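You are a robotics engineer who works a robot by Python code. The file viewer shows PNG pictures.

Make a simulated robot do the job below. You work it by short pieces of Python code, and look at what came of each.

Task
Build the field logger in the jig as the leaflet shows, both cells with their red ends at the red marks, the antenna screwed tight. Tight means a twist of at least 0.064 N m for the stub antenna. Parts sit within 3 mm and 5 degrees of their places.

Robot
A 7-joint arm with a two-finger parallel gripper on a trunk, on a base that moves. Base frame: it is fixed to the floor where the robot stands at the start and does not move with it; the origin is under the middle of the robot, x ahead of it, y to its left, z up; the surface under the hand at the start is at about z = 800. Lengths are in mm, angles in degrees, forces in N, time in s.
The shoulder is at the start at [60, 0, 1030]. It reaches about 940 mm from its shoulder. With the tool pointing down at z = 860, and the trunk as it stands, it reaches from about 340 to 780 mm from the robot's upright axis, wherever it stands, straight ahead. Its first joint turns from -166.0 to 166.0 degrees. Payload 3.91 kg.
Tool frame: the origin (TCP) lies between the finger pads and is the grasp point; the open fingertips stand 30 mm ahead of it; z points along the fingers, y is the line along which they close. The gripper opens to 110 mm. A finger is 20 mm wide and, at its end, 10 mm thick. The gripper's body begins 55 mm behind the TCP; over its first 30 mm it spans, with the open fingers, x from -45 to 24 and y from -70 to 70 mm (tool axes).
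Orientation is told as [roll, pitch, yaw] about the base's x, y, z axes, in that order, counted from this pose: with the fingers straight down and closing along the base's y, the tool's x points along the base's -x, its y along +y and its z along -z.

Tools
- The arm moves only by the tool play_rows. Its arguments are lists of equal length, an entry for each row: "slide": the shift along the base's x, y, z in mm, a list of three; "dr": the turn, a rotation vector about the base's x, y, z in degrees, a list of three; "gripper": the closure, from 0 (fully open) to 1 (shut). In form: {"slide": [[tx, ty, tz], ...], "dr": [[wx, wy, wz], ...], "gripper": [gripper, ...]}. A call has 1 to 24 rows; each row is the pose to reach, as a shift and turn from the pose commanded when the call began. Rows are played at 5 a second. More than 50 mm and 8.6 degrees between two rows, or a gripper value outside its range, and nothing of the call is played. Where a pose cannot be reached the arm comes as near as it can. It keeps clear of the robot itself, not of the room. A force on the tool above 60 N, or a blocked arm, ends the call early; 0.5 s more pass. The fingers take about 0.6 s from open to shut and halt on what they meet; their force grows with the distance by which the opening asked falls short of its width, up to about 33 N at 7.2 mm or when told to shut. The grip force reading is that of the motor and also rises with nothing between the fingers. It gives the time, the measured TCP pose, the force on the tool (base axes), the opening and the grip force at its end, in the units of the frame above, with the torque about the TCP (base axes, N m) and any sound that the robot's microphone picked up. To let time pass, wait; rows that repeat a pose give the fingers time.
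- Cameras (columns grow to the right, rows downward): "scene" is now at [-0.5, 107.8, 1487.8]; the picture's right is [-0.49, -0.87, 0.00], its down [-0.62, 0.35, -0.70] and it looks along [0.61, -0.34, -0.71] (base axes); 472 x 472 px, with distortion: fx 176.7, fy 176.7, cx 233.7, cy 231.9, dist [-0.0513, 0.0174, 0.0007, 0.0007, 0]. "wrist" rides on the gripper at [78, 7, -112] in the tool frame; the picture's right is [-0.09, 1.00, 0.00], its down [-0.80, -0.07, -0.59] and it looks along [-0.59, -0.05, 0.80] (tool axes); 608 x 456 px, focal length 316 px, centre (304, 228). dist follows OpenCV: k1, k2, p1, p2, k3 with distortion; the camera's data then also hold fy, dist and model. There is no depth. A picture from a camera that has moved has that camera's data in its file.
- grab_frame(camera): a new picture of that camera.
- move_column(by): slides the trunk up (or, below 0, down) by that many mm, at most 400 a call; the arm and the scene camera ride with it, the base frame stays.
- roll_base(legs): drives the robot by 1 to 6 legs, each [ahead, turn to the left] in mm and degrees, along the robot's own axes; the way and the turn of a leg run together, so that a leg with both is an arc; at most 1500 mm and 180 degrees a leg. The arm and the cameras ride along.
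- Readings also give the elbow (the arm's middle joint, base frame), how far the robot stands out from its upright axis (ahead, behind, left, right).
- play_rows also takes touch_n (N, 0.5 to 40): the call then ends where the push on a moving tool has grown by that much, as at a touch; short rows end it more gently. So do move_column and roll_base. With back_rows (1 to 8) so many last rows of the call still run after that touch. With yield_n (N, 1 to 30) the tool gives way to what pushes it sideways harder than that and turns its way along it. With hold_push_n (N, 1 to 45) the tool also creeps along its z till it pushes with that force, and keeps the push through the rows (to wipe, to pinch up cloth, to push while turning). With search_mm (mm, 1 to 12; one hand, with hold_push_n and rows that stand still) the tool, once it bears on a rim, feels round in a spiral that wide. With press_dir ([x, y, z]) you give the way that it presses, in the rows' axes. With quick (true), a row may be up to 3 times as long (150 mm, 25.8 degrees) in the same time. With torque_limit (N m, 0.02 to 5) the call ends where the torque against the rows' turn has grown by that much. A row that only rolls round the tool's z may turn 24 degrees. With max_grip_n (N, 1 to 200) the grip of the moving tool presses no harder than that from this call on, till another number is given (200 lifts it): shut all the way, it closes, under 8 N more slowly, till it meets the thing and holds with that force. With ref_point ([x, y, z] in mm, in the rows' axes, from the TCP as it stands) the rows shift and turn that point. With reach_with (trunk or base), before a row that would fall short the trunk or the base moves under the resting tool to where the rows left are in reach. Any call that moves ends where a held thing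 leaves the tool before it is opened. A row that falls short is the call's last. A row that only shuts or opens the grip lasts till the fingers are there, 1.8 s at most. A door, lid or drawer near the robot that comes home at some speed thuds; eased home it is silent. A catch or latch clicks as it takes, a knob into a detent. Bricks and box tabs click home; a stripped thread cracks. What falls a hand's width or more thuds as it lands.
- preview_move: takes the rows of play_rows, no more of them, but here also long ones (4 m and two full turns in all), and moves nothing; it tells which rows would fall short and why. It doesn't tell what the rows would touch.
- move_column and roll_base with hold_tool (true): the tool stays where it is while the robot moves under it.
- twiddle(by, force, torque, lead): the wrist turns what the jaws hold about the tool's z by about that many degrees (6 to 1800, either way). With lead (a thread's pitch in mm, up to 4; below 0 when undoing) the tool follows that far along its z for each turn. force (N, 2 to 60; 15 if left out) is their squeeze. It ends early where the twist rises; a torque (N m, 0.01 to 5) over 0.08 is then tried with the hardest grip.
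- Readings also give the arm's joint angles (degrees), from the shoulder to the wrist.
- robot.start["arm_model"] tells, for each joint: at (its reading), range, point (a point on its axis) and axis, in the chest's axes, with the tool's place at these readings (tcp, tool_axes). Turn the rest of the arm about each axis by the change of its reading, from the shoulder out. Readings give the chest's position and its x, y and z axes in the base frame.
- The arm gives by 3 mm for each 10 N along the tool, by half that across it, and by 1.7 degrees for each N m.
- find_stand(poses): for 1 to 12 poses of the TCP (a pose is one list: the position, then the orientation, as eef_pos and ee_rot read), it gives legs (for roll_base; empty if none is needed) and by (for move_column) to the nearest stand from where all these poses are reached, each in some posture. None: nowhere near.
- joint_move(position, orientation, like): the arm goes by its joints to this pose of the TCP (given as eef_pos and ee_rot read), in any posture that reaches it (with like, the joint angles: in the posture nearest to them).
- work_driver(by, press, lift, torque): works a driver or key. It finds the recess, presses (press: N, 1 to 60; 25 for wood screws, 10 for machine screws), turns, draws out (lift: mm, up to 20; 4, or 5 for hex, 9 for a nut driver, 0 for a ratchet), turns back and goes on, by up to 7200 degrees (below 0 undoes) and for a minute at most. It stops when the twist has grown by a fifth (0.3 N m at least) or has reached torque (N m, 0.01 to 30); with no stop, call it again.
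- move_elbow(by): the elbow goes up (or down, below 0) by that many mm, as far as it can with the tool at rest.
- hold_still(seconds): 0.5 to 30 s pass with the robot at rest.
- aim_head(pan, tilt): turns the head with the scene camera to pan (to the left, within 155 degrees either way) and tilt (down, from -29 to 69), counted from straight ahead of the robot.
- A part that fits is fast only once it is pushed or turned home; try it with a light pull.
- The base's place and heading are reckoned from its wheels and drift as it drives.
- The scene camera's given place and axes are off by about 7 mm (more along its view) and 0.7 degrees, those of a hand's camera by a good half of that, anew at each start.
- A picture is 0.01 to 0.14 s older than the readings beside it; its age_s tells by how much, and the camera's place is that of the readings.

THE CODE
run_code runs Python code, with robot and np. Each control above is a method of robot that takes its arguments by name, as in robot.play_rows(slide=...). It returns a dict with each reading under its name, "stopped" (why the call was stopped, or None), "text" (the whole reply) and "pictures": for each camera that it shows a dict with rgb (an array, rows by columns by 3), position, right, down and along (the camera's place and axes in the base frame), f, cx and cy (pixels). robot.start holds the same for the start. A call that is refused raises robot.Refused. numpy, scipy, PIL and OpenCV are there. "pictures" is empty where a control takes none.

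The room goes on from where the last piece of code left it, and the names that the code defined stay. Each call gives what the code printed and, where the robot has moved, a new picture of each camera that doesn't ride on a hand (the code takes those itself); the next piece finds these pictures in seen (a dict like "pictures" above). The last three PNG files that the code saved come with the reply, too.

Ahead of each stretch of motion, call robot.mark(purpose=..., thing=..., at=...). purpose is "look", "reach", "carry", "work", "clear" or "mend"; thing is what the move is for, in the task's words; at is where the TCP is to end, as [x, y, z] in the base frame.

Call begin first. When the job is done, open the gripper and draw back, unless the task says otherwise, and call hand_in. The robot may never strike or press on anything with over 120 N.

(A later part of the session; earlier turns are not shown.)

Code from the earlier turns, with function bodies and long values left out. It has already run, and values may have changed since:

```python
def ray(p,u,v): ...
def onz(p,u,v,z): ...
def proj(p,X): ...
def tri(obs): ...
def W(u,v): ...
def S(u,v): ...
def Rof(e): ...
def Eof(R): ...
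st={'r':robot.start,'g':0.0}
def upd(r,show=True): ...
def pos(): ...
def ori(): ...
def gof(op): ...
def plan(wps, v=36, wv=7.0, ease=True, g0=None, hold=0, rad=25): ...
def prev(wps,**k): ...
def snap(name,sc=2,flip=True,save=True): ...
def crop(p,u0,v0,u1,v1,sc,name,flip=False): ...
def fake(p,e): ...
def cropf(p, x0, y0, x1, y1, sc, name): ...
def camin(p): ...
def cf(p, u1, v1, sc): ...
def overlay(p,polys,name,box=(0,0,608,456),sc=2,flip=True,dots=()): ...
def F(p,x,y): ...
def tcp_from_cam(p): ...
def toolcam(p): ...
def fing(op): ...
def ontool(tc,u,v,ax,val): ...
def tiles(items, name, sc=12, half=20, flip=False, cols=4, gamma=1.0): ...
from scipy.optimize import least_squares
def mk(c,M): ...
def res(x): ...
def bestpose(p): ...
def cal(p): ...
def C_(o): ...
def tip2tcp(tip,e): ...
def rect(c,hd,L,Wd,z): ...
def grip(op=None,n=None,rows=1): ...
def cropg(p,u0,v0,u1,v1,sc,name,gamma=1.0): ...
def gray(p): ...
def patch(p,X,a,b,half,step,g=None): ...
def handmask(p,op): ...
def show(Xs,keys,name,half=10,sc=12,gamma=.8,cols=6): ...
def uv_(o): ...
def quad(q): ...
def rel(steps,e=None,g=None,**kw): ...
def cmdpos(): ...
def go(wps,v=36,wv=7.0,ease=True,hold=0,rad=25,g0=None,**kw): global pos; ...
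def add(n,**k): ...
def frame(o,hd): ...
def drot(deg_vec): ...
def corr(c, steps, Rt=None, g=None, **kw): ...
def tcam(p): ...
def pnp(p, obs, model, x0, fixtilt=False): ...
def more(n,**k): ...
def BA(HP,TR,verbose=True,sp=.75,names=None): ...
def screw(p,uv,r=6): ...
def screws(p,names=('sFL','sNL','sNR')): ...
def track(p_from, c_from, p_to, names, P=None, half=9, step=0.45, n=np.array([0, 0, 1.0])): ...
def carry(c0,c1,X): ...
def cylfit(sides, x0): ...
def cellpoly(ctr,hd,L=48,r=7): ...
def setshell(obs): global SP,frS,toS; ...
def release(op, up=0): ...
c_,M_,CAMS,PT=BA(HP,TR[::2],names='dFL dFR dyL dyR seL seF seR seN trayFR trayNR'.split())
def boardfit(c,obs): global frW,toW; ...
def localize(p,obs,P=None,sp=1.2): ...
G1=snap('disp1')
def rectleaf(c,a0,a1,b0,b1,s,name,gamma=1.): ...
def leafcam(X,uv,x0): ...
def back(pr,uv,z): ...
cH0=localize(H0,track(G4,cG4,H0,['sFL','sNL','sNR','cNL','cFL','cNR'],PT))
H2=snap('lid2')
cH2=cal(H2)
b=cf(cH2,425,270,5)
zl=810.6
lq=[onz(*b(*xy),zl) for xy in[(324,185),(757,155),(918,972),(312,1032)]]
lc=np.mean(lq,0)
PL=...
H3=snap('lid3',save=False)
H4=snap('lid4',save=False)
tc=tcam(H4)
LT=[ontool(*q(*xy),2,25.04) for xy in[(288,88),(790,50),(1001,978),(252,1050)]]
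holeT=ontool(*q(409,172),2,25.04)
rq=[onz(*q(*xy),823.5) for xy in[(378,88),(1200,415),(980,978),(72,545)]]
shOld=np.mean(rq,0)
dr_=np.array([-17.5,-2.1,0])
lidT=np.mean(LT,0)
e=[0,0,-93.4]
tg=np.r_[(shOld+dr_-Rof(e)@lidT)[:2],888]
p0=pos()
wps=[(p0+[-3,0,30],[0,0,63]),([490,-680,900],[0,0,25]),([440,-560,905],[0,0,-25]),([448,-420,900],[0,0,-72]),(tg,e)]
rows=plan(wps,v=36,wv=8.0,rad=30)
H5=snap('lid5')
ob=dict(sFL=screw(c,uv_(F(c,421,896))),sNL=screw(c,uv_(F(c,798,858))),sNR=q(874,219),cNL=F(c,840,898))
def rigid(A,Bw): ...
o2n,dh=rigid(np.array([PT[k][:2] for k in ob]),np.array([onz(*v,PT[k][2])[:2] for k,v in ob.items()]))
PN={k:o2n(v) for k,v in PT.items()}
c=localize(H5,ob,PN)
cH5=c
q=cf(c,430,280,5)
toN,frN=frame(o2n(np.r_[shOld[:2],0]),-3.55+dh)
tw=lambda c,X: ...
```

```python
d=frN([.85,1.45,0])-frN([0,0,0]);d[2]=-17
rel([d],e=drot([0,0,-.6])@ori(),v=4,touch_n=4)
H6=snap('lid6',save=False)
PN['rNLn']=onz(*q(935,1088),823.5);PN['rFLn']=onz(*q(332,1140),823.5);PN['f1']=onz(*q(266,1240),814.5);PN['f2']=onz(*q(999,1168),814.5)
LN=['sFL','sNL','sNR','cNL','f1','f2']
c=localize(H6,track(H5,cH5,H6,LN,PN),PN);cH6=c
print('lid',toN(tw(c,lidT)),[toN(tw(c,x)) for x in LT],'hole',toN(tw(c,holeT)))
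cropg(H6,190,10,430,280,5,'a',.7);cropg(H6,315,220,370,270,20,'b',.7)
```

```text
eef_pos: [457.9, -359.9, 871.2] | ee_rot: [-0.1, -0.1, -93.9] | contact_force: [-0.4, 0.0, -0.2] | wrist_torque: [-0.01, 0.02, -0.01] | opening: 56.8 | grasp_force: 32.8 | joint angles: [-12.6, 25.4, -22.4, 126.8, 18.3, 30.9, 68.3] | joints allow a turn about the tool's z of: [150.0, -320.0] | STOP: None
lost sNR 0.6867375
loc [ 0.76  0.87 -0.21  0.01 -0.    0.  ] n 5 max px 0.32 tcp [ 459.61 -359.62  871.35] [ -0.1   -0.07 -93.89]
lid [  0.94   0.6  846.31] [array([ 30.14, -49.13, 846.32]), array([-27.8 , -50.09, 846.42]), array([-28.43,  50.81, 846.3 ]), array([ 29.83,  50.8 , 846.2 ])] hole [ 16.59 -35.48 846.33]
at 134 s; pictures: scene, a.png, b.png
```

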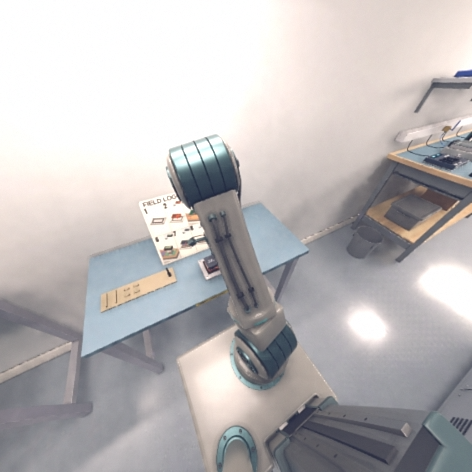

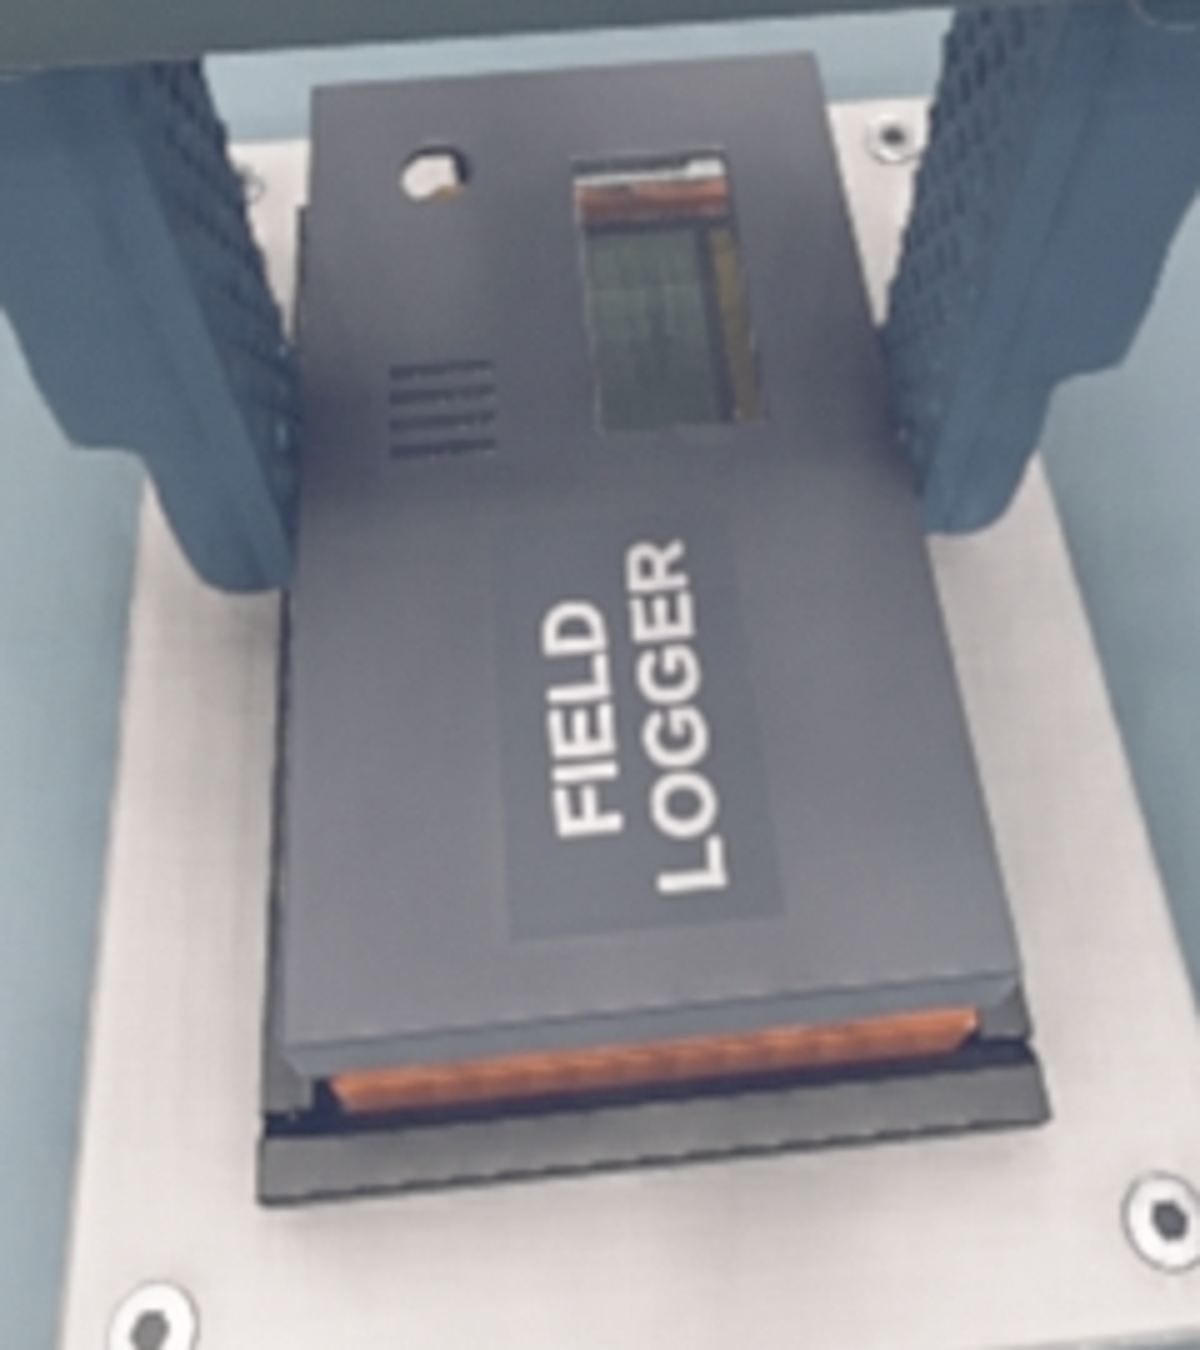

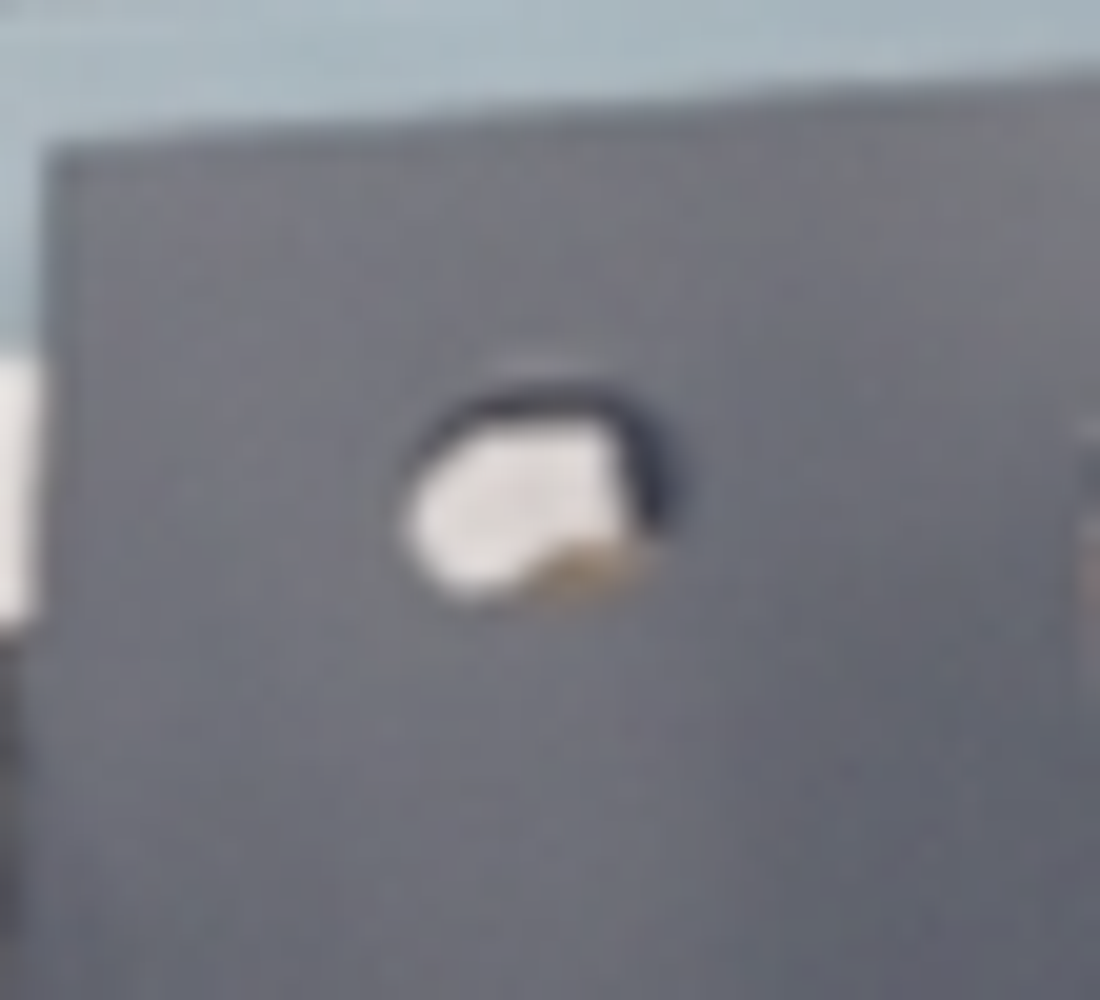

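```python
print('post far edge',toN(onz(*cf(c,370,270,20)(598,540),841.2)))
d=frN([-1.0,-.6,0])-frN([0,0,0])
rel([d+[0,0,-2],d+[0,0,-8.5]],v=1.5,rad=.4,ease=False,touch_n=4)
H7=snap('lid7',save=False)
c=localize(H7,track(H6,cH6,H7,LN,PN),PN);cH7=c
print('lid',toN(tw(c,lidT)),[toN(tw(c,x)) for x in LT],'hole',toN(tw(c,holeT)))
cropg(H7,190,10,430,280,5,'a',.7);cropg(H7,315,220,370,270,20,'b',.7)
```

```text
post far edge [ 15.31 -37.74 841.2 ]
eef_pos: [457.4, -360.6, 863.2] | ee_rot: [-0.1, -0.1, -93.9] | contact_force: [-0.1, 0.7, -1.5] | wrist_torque: [0.01, -0.02, -0.01] | opening: 56.8 | grasp_force: 32.8 | joint angles: [-11.9, 26.4, -21.6, 127.1, 19.1, 29.6, 67.5] | joints allow a turn about the tool's z of: [150.0, -320.0] | STOP: None
loc [ 0.89  1.72 -0.14  0.01 -0.01  0.  ] n 6 max px 0.07 tcp [ 458.76 -359.8   863.21] [ -0.1   -0.09 -93.92]
lid [  0.1    0.34 838.17] [array([ 29.28, -49.4 , 838.19]), array([-28.67, -50.33, 838.3 ]), array([-29.23,  50.57, 838.14]), array([ 29.03,  50.53, 838.04])] hole [ 15.74 -35.74 838.2 ]
at 135 s; pictures: scene, a.png, b.png
```

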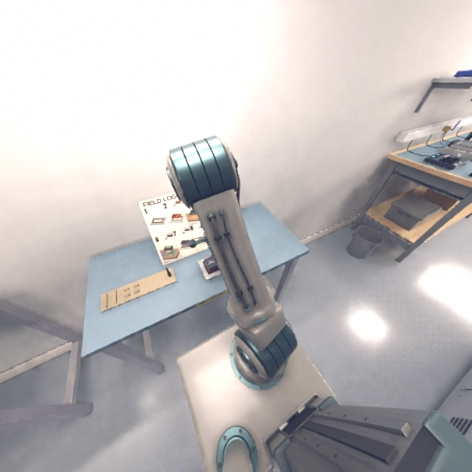

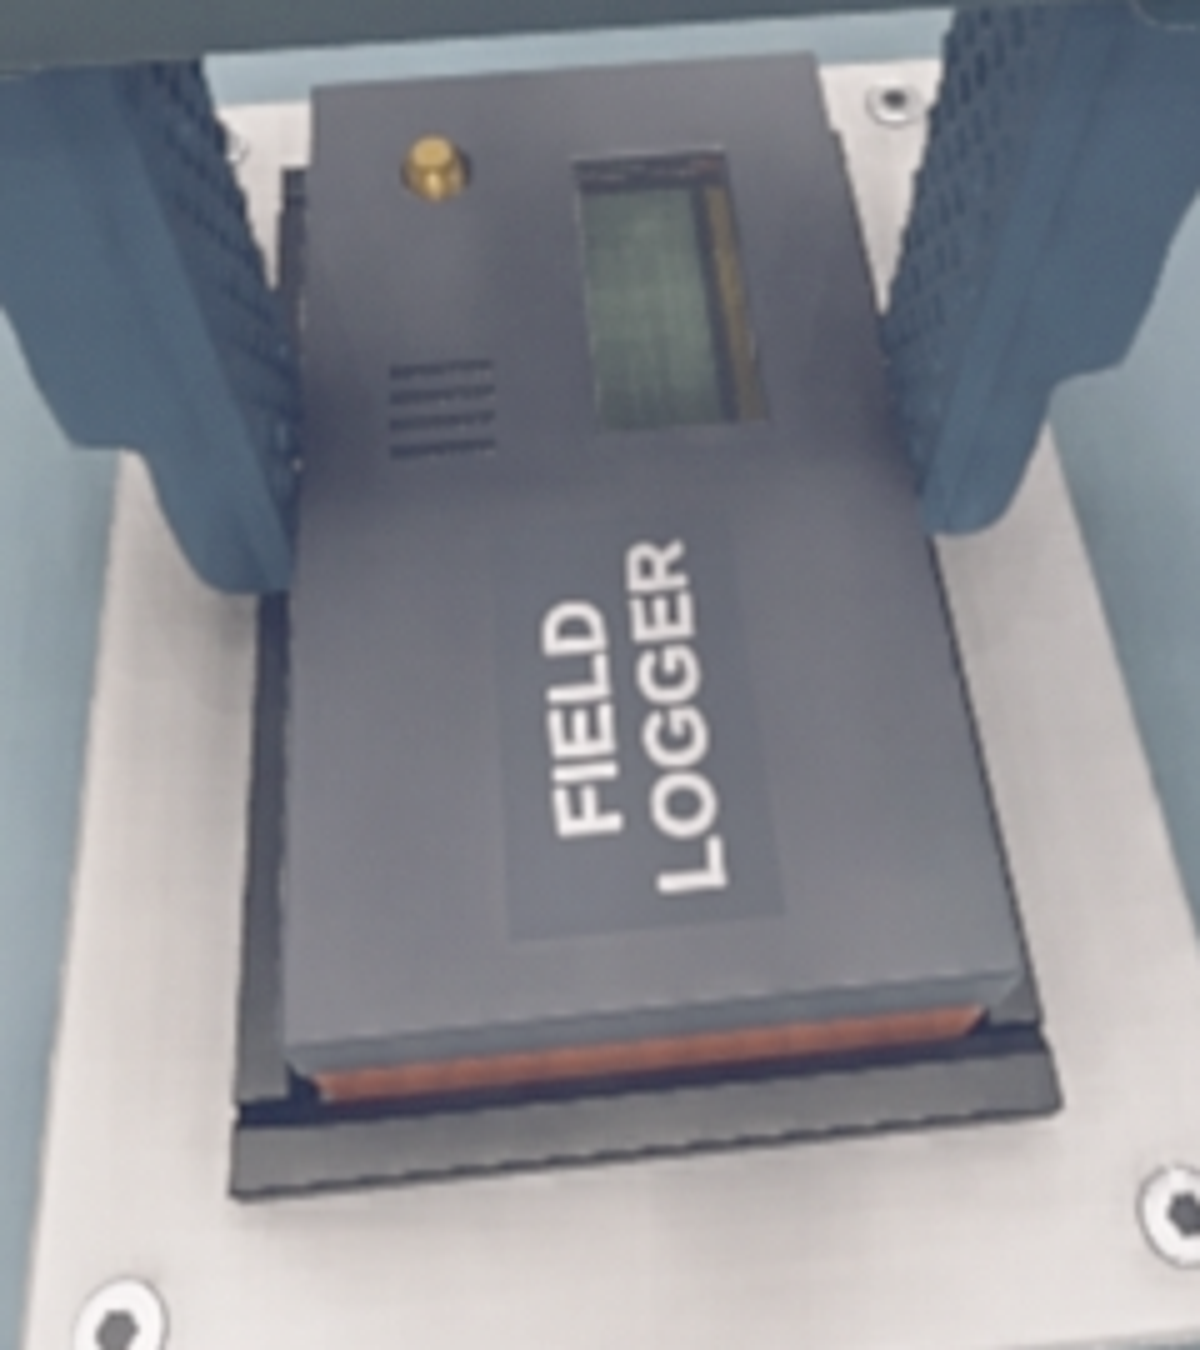

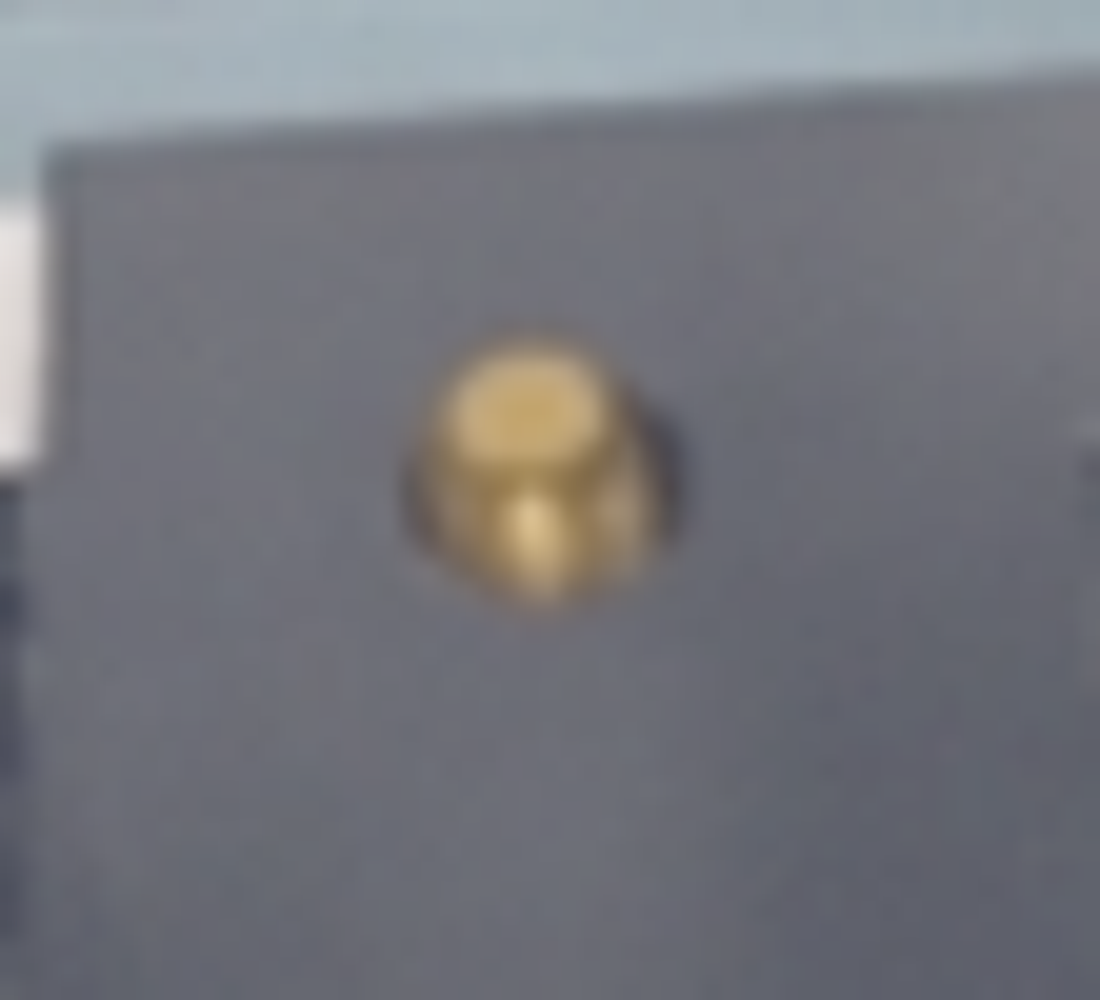

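```python
robot.mark(purpose='work',thing='press the lid home',at=[458.7,-360,859.8])
rel([[0,-.2,-6]],v=1.5,ease=False,hold=1,touch_n=12)
H8=snap('lid8',save=False)
c=localize(H8,track(H7,cH7,H8,LN,PN),PN);cH8=c
print('lid',toN(tw(c,lidT)),[toN(tw(c,x)) for x in LT])
cropg(H8,190,10,430,280,5,'a',.7)
```

```text
eef_pos: [457.7, -361.5, 859.1] | ee_rot: [0.1, 0.0, -93.8] | contact_force: [-0.3, -0.5, 8.8] | wrist_torque: [0.05, -0.02, 0.04] | opening: 56.8 | grasp_force: 33.2 | joint angles: [-11.3, 26.9, -21.1, 127.2, 19.7, 29.0, 66.9] | joints allow a turn about the tool's z of: [150.0, -320.0] | heard: snap | STOP: None
loc [ 0.23  1.51 -0.05  0.02 -0.01 -0.07] n 6 max px 0.2 tcp [ 458.59 -360.54  859.82] [  0.11   0.01 -93.94]
lid [  0.08  -0.36 834.78] [array([ 29.25, -50.11, 834.83]), array([-28.7 , -51.03, 834.71]), array([-29.24,  49.87, 834.74]), array([ 29.02,  49.82, 834.85])]
at 137 s; pictures: scene, a.png
```

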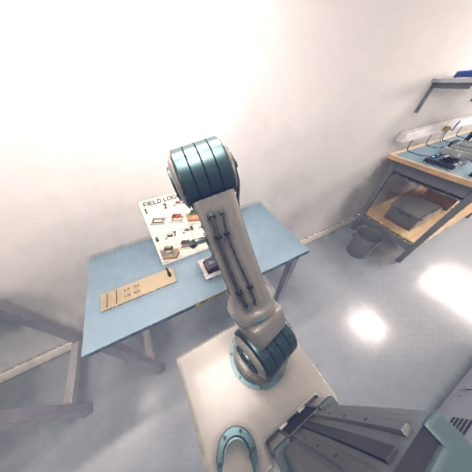

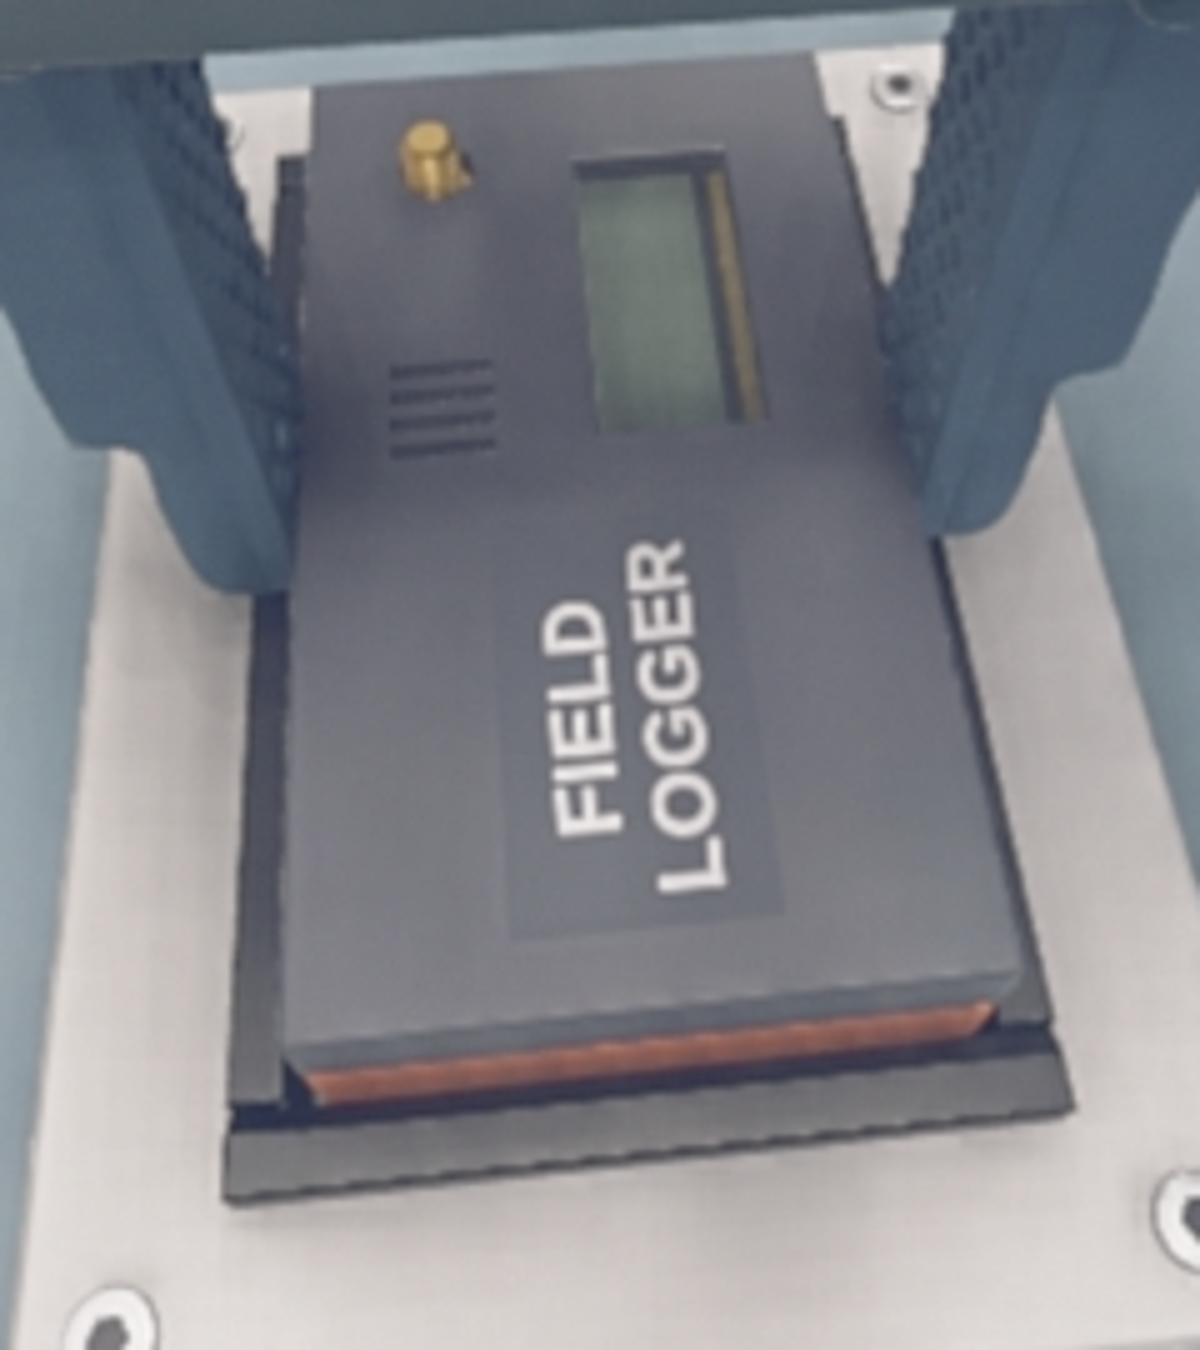

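```python
q=cf(cH8,430,280,5);print('post top',toN(onz(*q(429,137),841.2)),'hole',toN(tw(cH8,holeT)))
cropg(G1,90,155,180,250,12,'a',.55)
print(o2n([527.1,-152.6,803.2]))
```

```text
post top [ 15.61 -35.94 841.2 ] hole [ 15.71 -36.45 834.81]
[ 513.08 -153.56  803.2 ]
at 137 s; pictures: a.png
```

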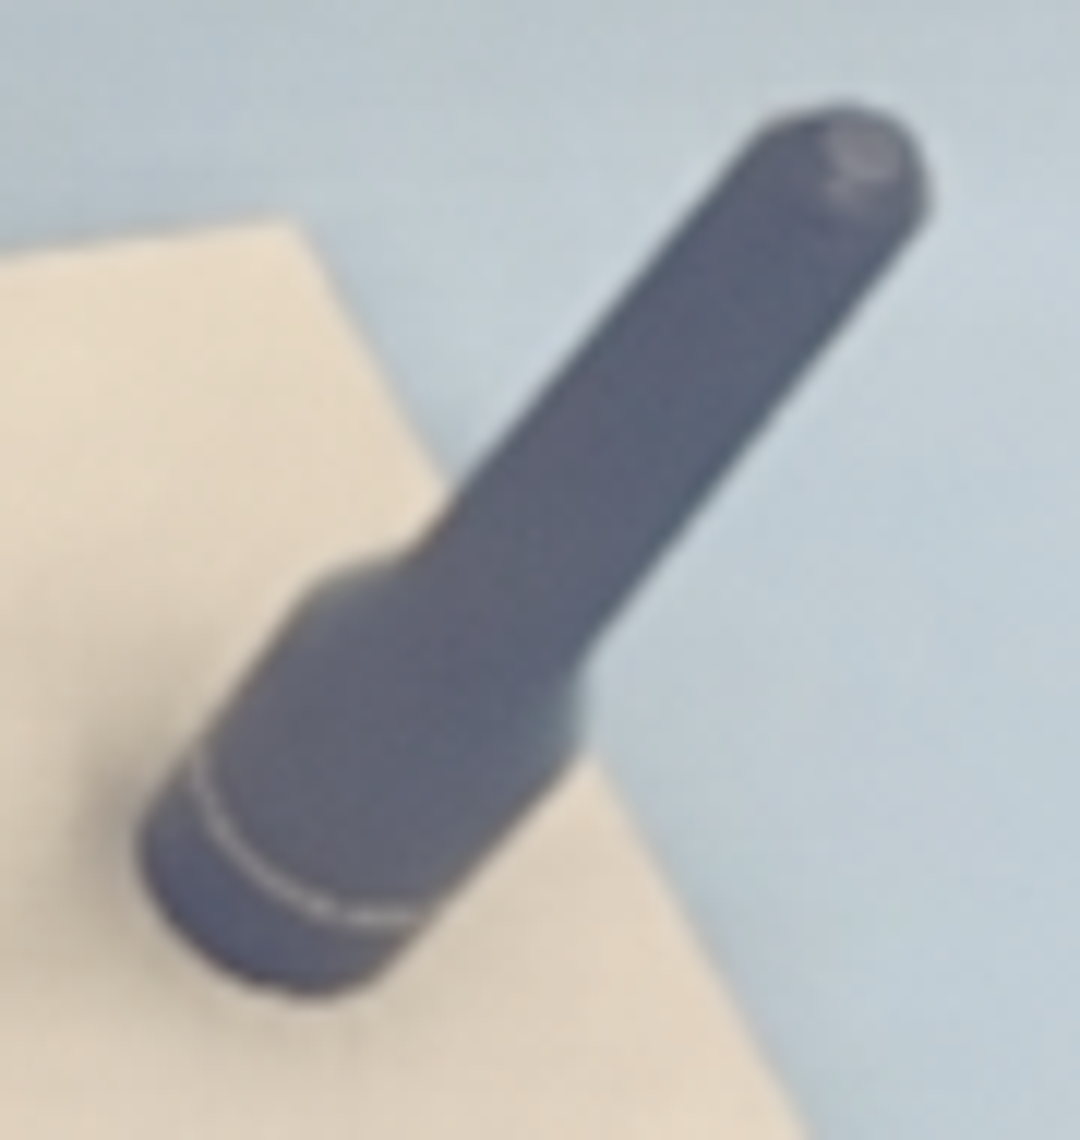

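```python
robot.mark(purpose='clear',thing='lid',at=[459,-358,895])
release(68,3)
robot.mark(purpose='reach',thing='stub antenna',at=[513,-153.6,843])
p0=pos()
go([(p0+[0,0,28],None,gof(68)),([475,-290,915],[0,0,-55],gof(50)),([513,-153.6,912],[0,0,-4],gof(36))],v=30,rad=14)
A1=snap('ant1');cropg(A1,220,80,400,280,6,'a',.7)
```

```text
eef_pos: [457.7, -361.4, 859.0] | ee_rot: [0.0, 0.0, -93.8] | contact_force: [0.5, 0.7, -0.4] | mean force: [-0.03, -0.14, 0.29] | wrist_torque: [-0.03, 0.01, 0.01] | opening: 67.8 | grasp_force: 0.0 | joint angles: [-11.4, 26.8, -21.2, 127.2, 19.6, 29.0, 66.9] | joints allow a turn about the tool's z of: [150.0, -320.0] | STOP: None
eef_pos: [511.3, -152.0, 913.3] | ee_rot: [-0.5, -0.1, -4.3] | contact_force: [-0.1, -0.5, -0.4] | wrist_torque: [-0.02, -0.01, -0.01] | opening: 36.3 | grasp_force: 0.2 | joint angles: [-21.3, 26.6, -0.7, 111.3, -0.1, 42.0, 23.0] | joints allow a turn about the tool's z of: [200.0, -250.0] | STOP: None
at 141 s; pictures: scene, ant1.png, a.png
```

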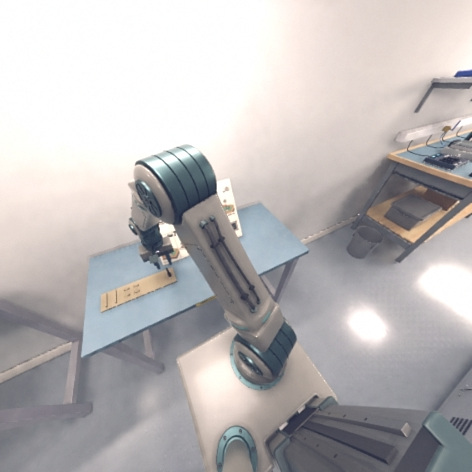

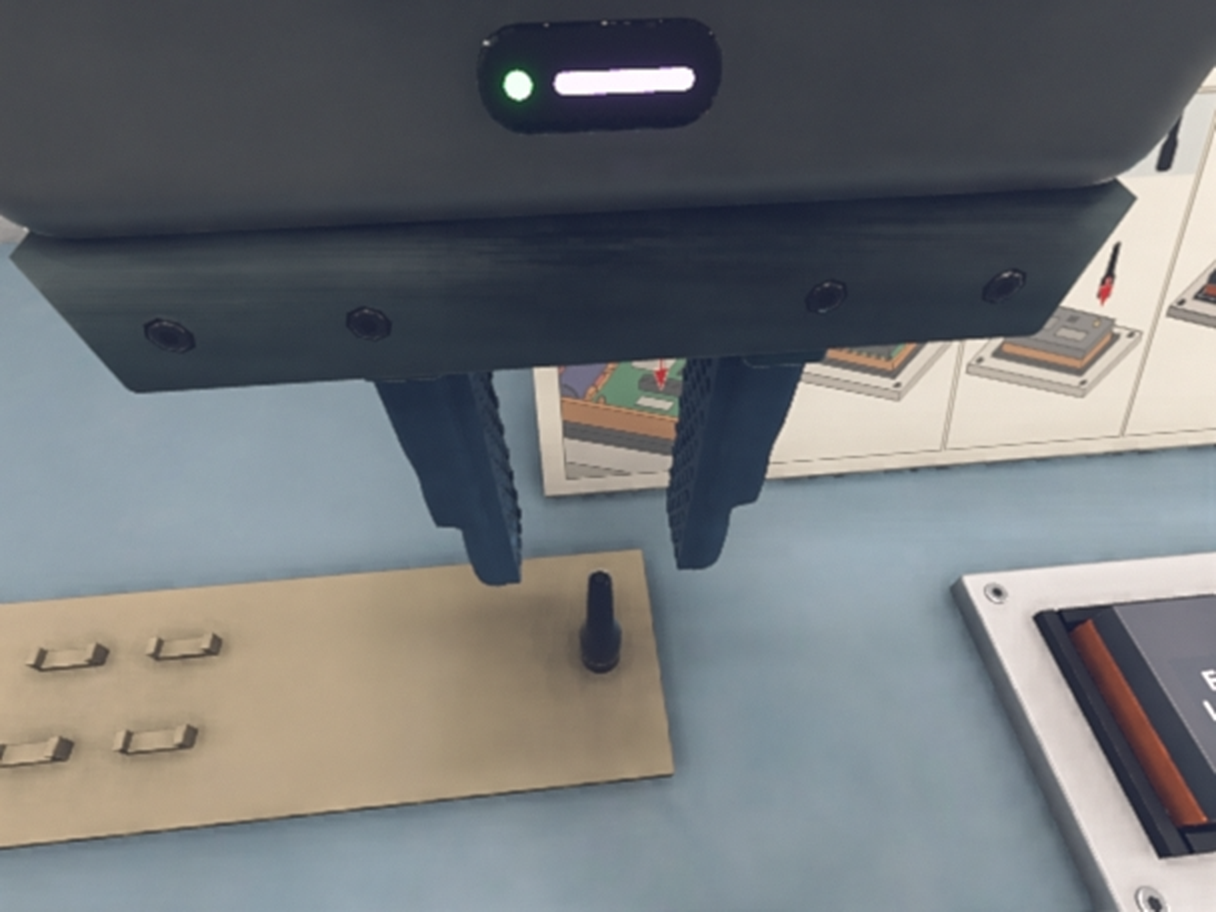

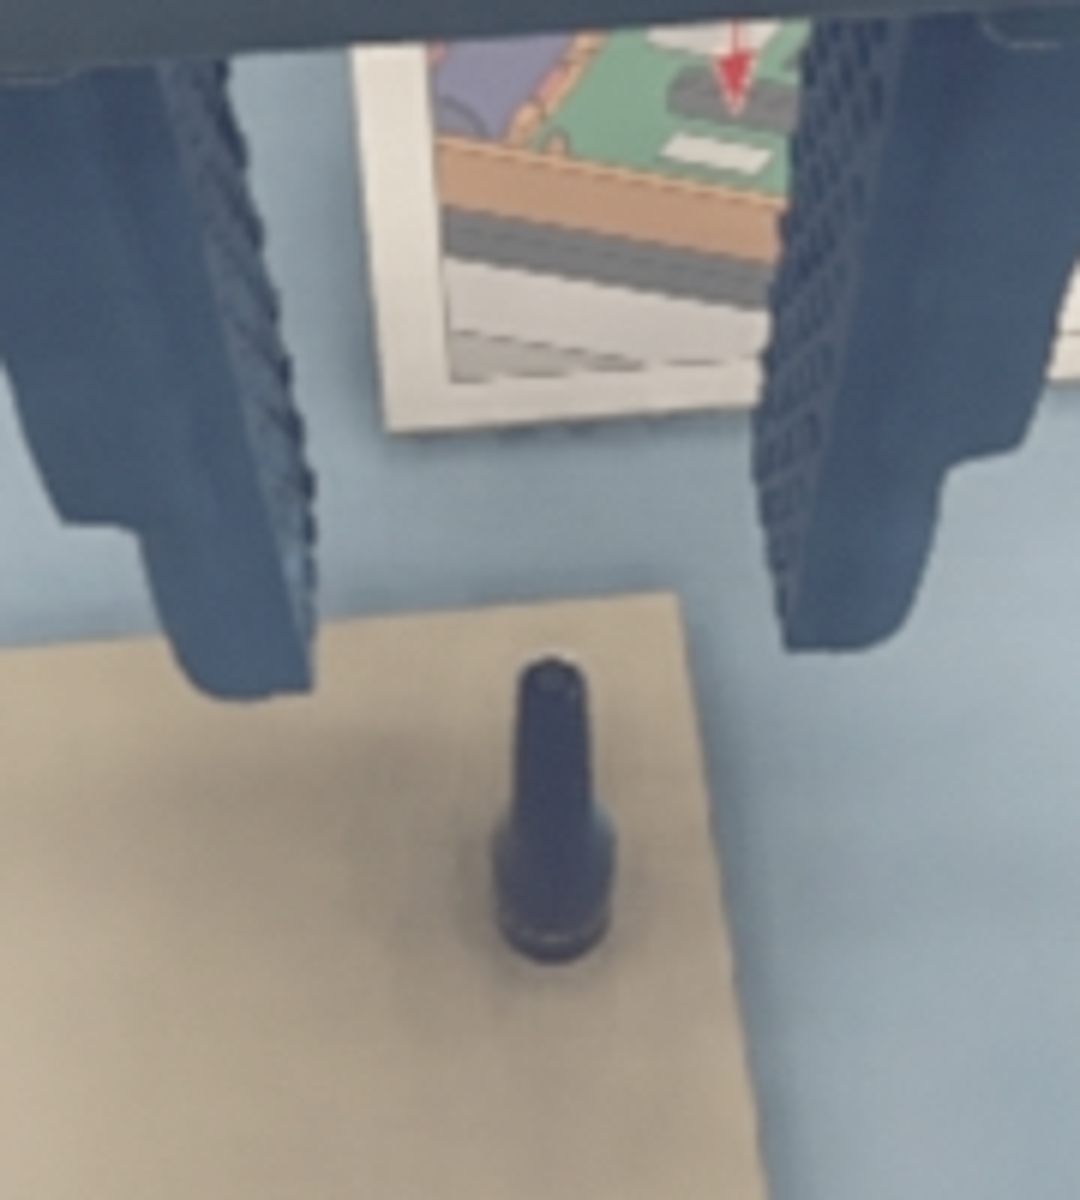

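```python
import inspect
print(PN)
print(pos(),ori(),st)
A1b=snap('A1b')
```

```text
{'trayFR': array([ 551.12, -176.54,  803.21]), 'leafBL': array([ 582.07, -141.73,  803.5 ]), 'trayNR': array([ 472.1 , -170.95,  803.09]), 'sFL': array([ 509.44, -297.88,  811.05]), 'sNL': array([ 417.63, -291.43,  810.75]), 'sFR': array([ 499.69, -427.76,  812.75]), 'sNR': array([ 408.57, -423.56,  810.43]), 'cNL': array([ 409.47, -282.44,  808.61]), 'cNR': array([ 399.51, -431.16,  808.84]), 'cFL': array([ 518.86, -289.59,  808.23]), 'p1': array([669.75,  28.67, 801.3 ]), 'p2': array([681.11,  14.63, 801.13]), 'q1': array([671.75, -49.51, 797.96]), 'q2': array([682.91, -64.02, 798.03]), 'qFL': array([683.39, -26.77, 808.01]), 'qpost': array([703.7 , -68.41, 804.72]), 'bFR': array([543.72,  57.32, 811.83]), 'dot1': array([541.12,  87.43, 813.31]), 'dot2': array([540.89,  83.45, 813.28]), 'hdr': array([516.49,  87.13, 817.6 ]), 'sock': array([536.1 ,  98.82, 817.87]), 'sma': array([533.98,  68.9 , 833.22]), 'hL': array([500.97, 110.98, 813.98]), 'hR': array([498.15,  65.33, 813.14]), 'bNL': array([496.35, 116.05, 812.25]), 'bNR': array([492.84,  61.08, 811.97]), 'dFL': array([533.22, -44.19, 814.26]), 'dFR': array([528.5 , -78.43, 814.35]), 'dyL': array([514.31, -41.45, 814.41]), 'dyR': array([509.41, -75.75, 814.47]), 'seL': array([ 532.41, -102.39,  814.33]), 'seF': array([ 536.35, -117.77,  814.62]), 'seR': array([ 522.53, -121.37,  814.51]), 'seN': array([ 518.77, -105.89,  813.88]), 'trayNL': array([493.04, 127.89, 800.94]), 'rFL': array([ 491.62, -312.32,  824.26]), 'rNL': array([ 433.96, -308.28,  823.69]), 'rNR': array([ 426.68, -408.46,  822.24]), 'iFL': array([ 488.3 , -315.31,  823.68]), 'iNL': array([ 436.57, -311.61,  823.6 ]), 'm1': array([ 468.44, -322.11,  812.75]), 'm2':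 array([ 467.13, -340.2 ,  812.64]), 'divF': array([ 476.43, -331.85,  822.2 ]), 'divN': array([ 446.43, -329.73,  822.18]), 'fNL': array([ 426.35, -300.86,  810.3 ]), 'rNLn': array([ 432.72, -307.93,  823.5 ]), 'rFLn': array([ 491.08, -312.31,  823.5 ]), 'f1': array([ 499.07, -306.03,  814.5 ]), 'f2': array([ 426.51, -301.16,  814.5 ])}
[ 511.3 -152.   913.3] [[-1.    0.07  0.  ]
 [ 0.07  1.   -0.01]
 [-0.   -0.01 -1.  ]] {'r': {'stopped': None, 'text': "time_s: 141.2\neef_pos: [511.3, -152.0, 913.3]\nee_rot: [-0.5, -0.1, -4.3]\ncontact_force: [-0.1, -0.5, -0.4]\nwrist_torque: [-0.02, -0.01, -0.01]\nopening: 36.3\ngrasp_force: 0.2\njoint angles: [-21.3, 26.6, -0.7, 111.3, -0.1, 42.0, 23.0]\nelbow: [260.7, -232.9, 1350.2]\njoints allow a turn about the tool's z of: [200.0, -250.0]\ntrunk travel left (down, up): [-475.0, 135.0]\nrobot x, y, heading: [9.4, -297.0, -1.9]\nstands out: [554.0, 259.0, 258.0, 258.0]\nchest position: [9.7, -298.9, 1029.3]\nchest axes: [[0.9995, -0.0329, -0.0001], [0.0329, 0.9995, -0.0003], [0.0001, 0.0003, 1.0]]\nhead pan, tilt: [-29.1, 45.3]", 'time_s': 141.2, 'eef_pos': [511.3, -152.0, 913.3], 'ee_rot': [-0.5, -0.1, -4.3], 'contact_force': [-0.1, -0.5, -0.4], 'wrist_torque': [-0.02, -0.01, -0.01], 'opening': 36.3, 'grasp_force': 0.2, 'joint angles': [-21.3, 26.6, -0.7, 111.3, -0.1, 42.0, 23.0], 'elbow': [260.7, -232.9, 1350.2], "joints allow a turn about the tool's z of": [200.0, -250.0], 'trunk travel left (down, up)': [-475.0, 135.0], 'robot x, y, heading': [9.4, -297.0, -1.9], 'stands out': [554.0, 259.0, 258.0, 258.0], 'chest position': [9.7, -298.9, 1029.3], 'chest axes': [[0.9995, -0.0329, -0.0001], [0.0329, 0.9995, -0.0003], [0.0001, 0.0003, 1.0]], 'head pan, tilt': [-29.1, 45.3], 'pictures': {}}, 'g': 0.6727272727272727, 'off': array([0.,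 0., 0.])}
at 141 s; pictures: A1b.png
```

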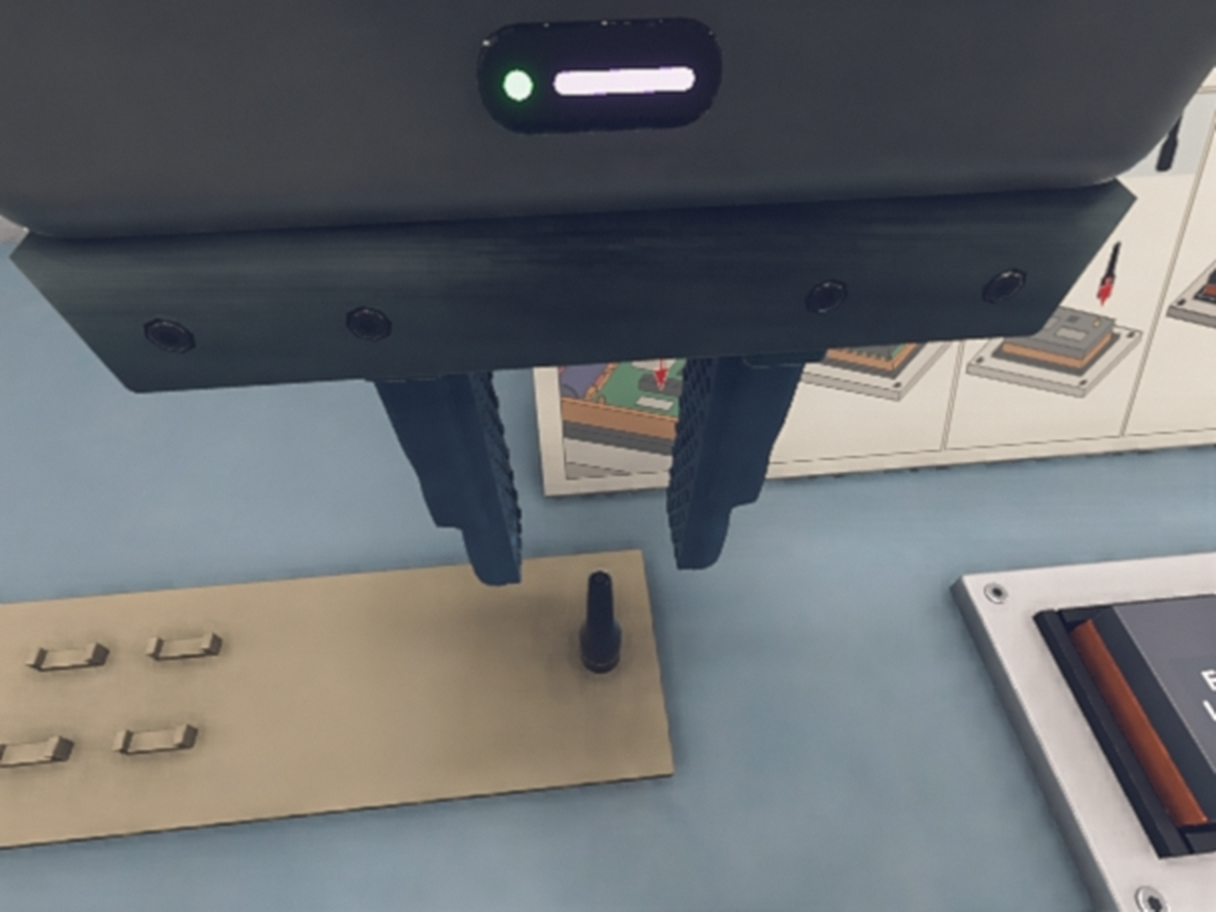

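```python
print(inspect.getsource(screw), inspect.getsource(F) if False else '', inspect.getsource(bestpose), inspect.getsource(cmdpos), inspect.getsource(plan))
obs={'trayFR':F(A1,641,549),'trayNR':F(A1,673,773),'leafBL':F(A1,545,495),'sFL':F(A1,995,592),'sNL':F(A1,1151,901)}
cA1=localize(A1,obs,PN)
print(cal(A1)['tcp'],Eof(cal(A1)['R']))
cropg(A1,278,100,338,180,12,'ant',0.6)
```

```text
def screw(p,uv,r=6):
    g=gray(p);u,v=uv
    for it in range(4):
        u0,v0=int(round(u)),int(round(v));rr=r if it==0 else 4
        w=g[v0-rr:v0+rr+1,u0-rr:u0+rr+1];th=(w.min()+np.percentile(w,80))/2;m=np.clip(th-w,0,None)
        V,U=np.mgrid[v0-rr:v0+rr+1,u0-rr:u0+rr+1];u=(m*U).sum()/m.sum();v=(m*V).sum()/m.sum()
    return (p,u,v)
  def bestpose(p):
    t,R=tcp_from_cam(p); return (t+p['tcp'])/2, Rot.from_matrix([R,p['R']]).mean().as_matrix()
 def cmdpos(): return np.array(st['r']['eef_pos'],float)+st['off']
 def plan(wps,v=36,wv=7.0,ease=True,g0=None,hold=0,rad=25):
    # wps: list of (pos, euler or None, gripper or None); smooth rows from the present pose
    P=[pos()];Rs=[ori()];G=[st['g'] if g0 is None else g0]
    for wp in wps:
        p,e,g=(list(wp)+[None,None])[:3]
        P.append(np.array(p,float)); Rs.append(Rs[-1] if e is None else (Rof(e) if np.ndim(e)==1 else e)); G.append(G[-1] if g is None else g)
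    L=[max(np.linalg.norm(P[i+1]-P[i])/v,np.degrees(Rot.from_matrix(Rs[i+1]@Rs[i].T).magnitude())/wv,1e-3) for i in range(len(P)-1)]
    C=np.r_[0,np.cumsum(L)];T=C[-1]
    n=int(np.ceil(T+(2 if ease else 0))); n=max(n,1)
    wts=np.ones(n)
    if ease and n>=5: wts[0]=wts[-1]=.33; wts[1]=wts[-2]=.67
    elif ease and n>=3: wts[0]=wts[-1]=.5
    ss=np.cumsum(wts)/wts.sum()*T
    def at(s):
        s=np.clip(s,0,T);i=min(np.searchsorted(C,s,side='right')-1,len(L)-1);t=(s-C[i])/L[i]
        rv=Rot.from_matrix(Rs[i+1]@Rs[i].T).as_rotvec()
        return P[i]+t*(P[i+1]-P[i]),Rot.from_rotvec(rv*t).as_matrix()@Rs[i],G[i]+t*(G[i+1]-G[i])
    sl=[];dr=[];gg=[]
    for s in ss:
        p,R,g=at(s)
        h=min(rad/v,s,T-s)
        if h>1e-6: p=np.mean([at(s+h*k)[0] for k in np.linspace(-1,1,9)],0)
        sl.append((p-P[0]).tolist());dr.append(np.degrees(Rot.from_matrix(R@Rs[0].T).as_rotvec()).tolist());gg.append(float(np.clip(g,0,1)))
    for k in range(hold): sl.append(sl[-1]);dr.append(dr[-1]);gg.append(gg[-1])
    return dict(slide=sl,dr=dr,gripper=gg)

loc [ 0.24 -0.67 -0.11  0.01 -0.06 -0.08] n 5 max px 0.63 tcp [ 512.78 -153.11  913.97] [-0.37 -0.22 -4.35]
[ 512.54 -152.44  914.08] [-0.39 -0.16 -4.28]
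at 141 s; pictures: ant.png
```

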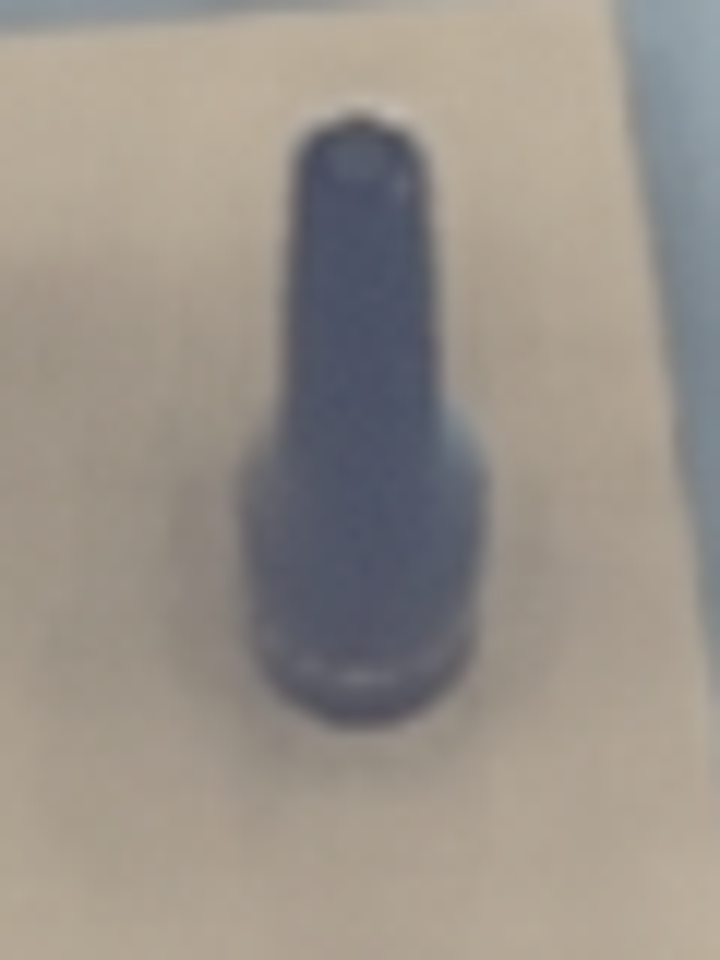

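```python
q=cf(cA1,338,180,12)
b=onz(*q(361,729),803.2);print('near bottom',b)
l=onz(*q(250,632),803.2);r=onz(*q(474,632),803.2);print(l,r,np.linalg.norm(l-r))
for z in (855,860,864):print(z,onz(*q(359,172),z),np.linalg.norm(onz(*q(294,175),z)-onz(*q(426,175),z)))
for z in (820,824,827):print(z,(onz(*q(240,500),z)+onz(*q(487,500),z))/2,np.linalg.norm(onz(*q(240,500),z)-onz(*q(487,500),z)))
print(cA1['position'])
```

```text
near bottom [ 506.34 -152.98  803.2 ]
[ 512.93 -147.52  803.2 ] [ 510.79 -160.35  803.2 ] 13.013919789270377
855 [ 516.06 -154.56  855.  ] 6.308738073947332
860 [ 513.69 -154.19  860.  ] 6.119326895101392
864 [ 511.8  -153.89  864.  ] 5.9677979520246955
820 [ 513.29 -154.28  820.  ] 13.530615055781197
824 [ 511.78 -154.04  824.  ] 13.26206458630525
827 [ 510.65 -153.86  827.  ] 13.060651734198261
[ 437.19 -142.21 1021.54]
at 141 s; pictures: none, as the robot has not moved
```

```python
ANT=np.array([512.8,-154.0])
robot.mark(purpose='reach',thing='stub antenna',at=[511.3,-152.9,842.5])
corr(cA1,[[*ANT,885],[*ANT,843]],[0,0,-4.35],gof(26),v=20,rad=8)
A2=snap('A2');print(cal(A2)['tcp'],Eof(cal(A2)['R']))
cropg(A2,258,130,358,250,8,'ant',0.6)
```

```text
eef_pos: [513.5, -153.6, 841.9] | ee_rot: [0.1, -0.2, -4.1] | contact_force: [0.0, -0.4, -0.1] | wrist_torque: [-0.01, -0.01, -0.01] | opening: 26.7 | grasp_force: 0.1 | joint angles: [-20.5, 34.4, -0.3, 113.1, 0.5, 32.3, 22.1] | joints allow a turn about the tool's z of: [200.0, -250.0] | STOP: None
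[ 513.08 -154.49  841.89] [ 0.12 -0.19 -4.21]
at 143 s; pictures: scene, A2.png, ant.png
```

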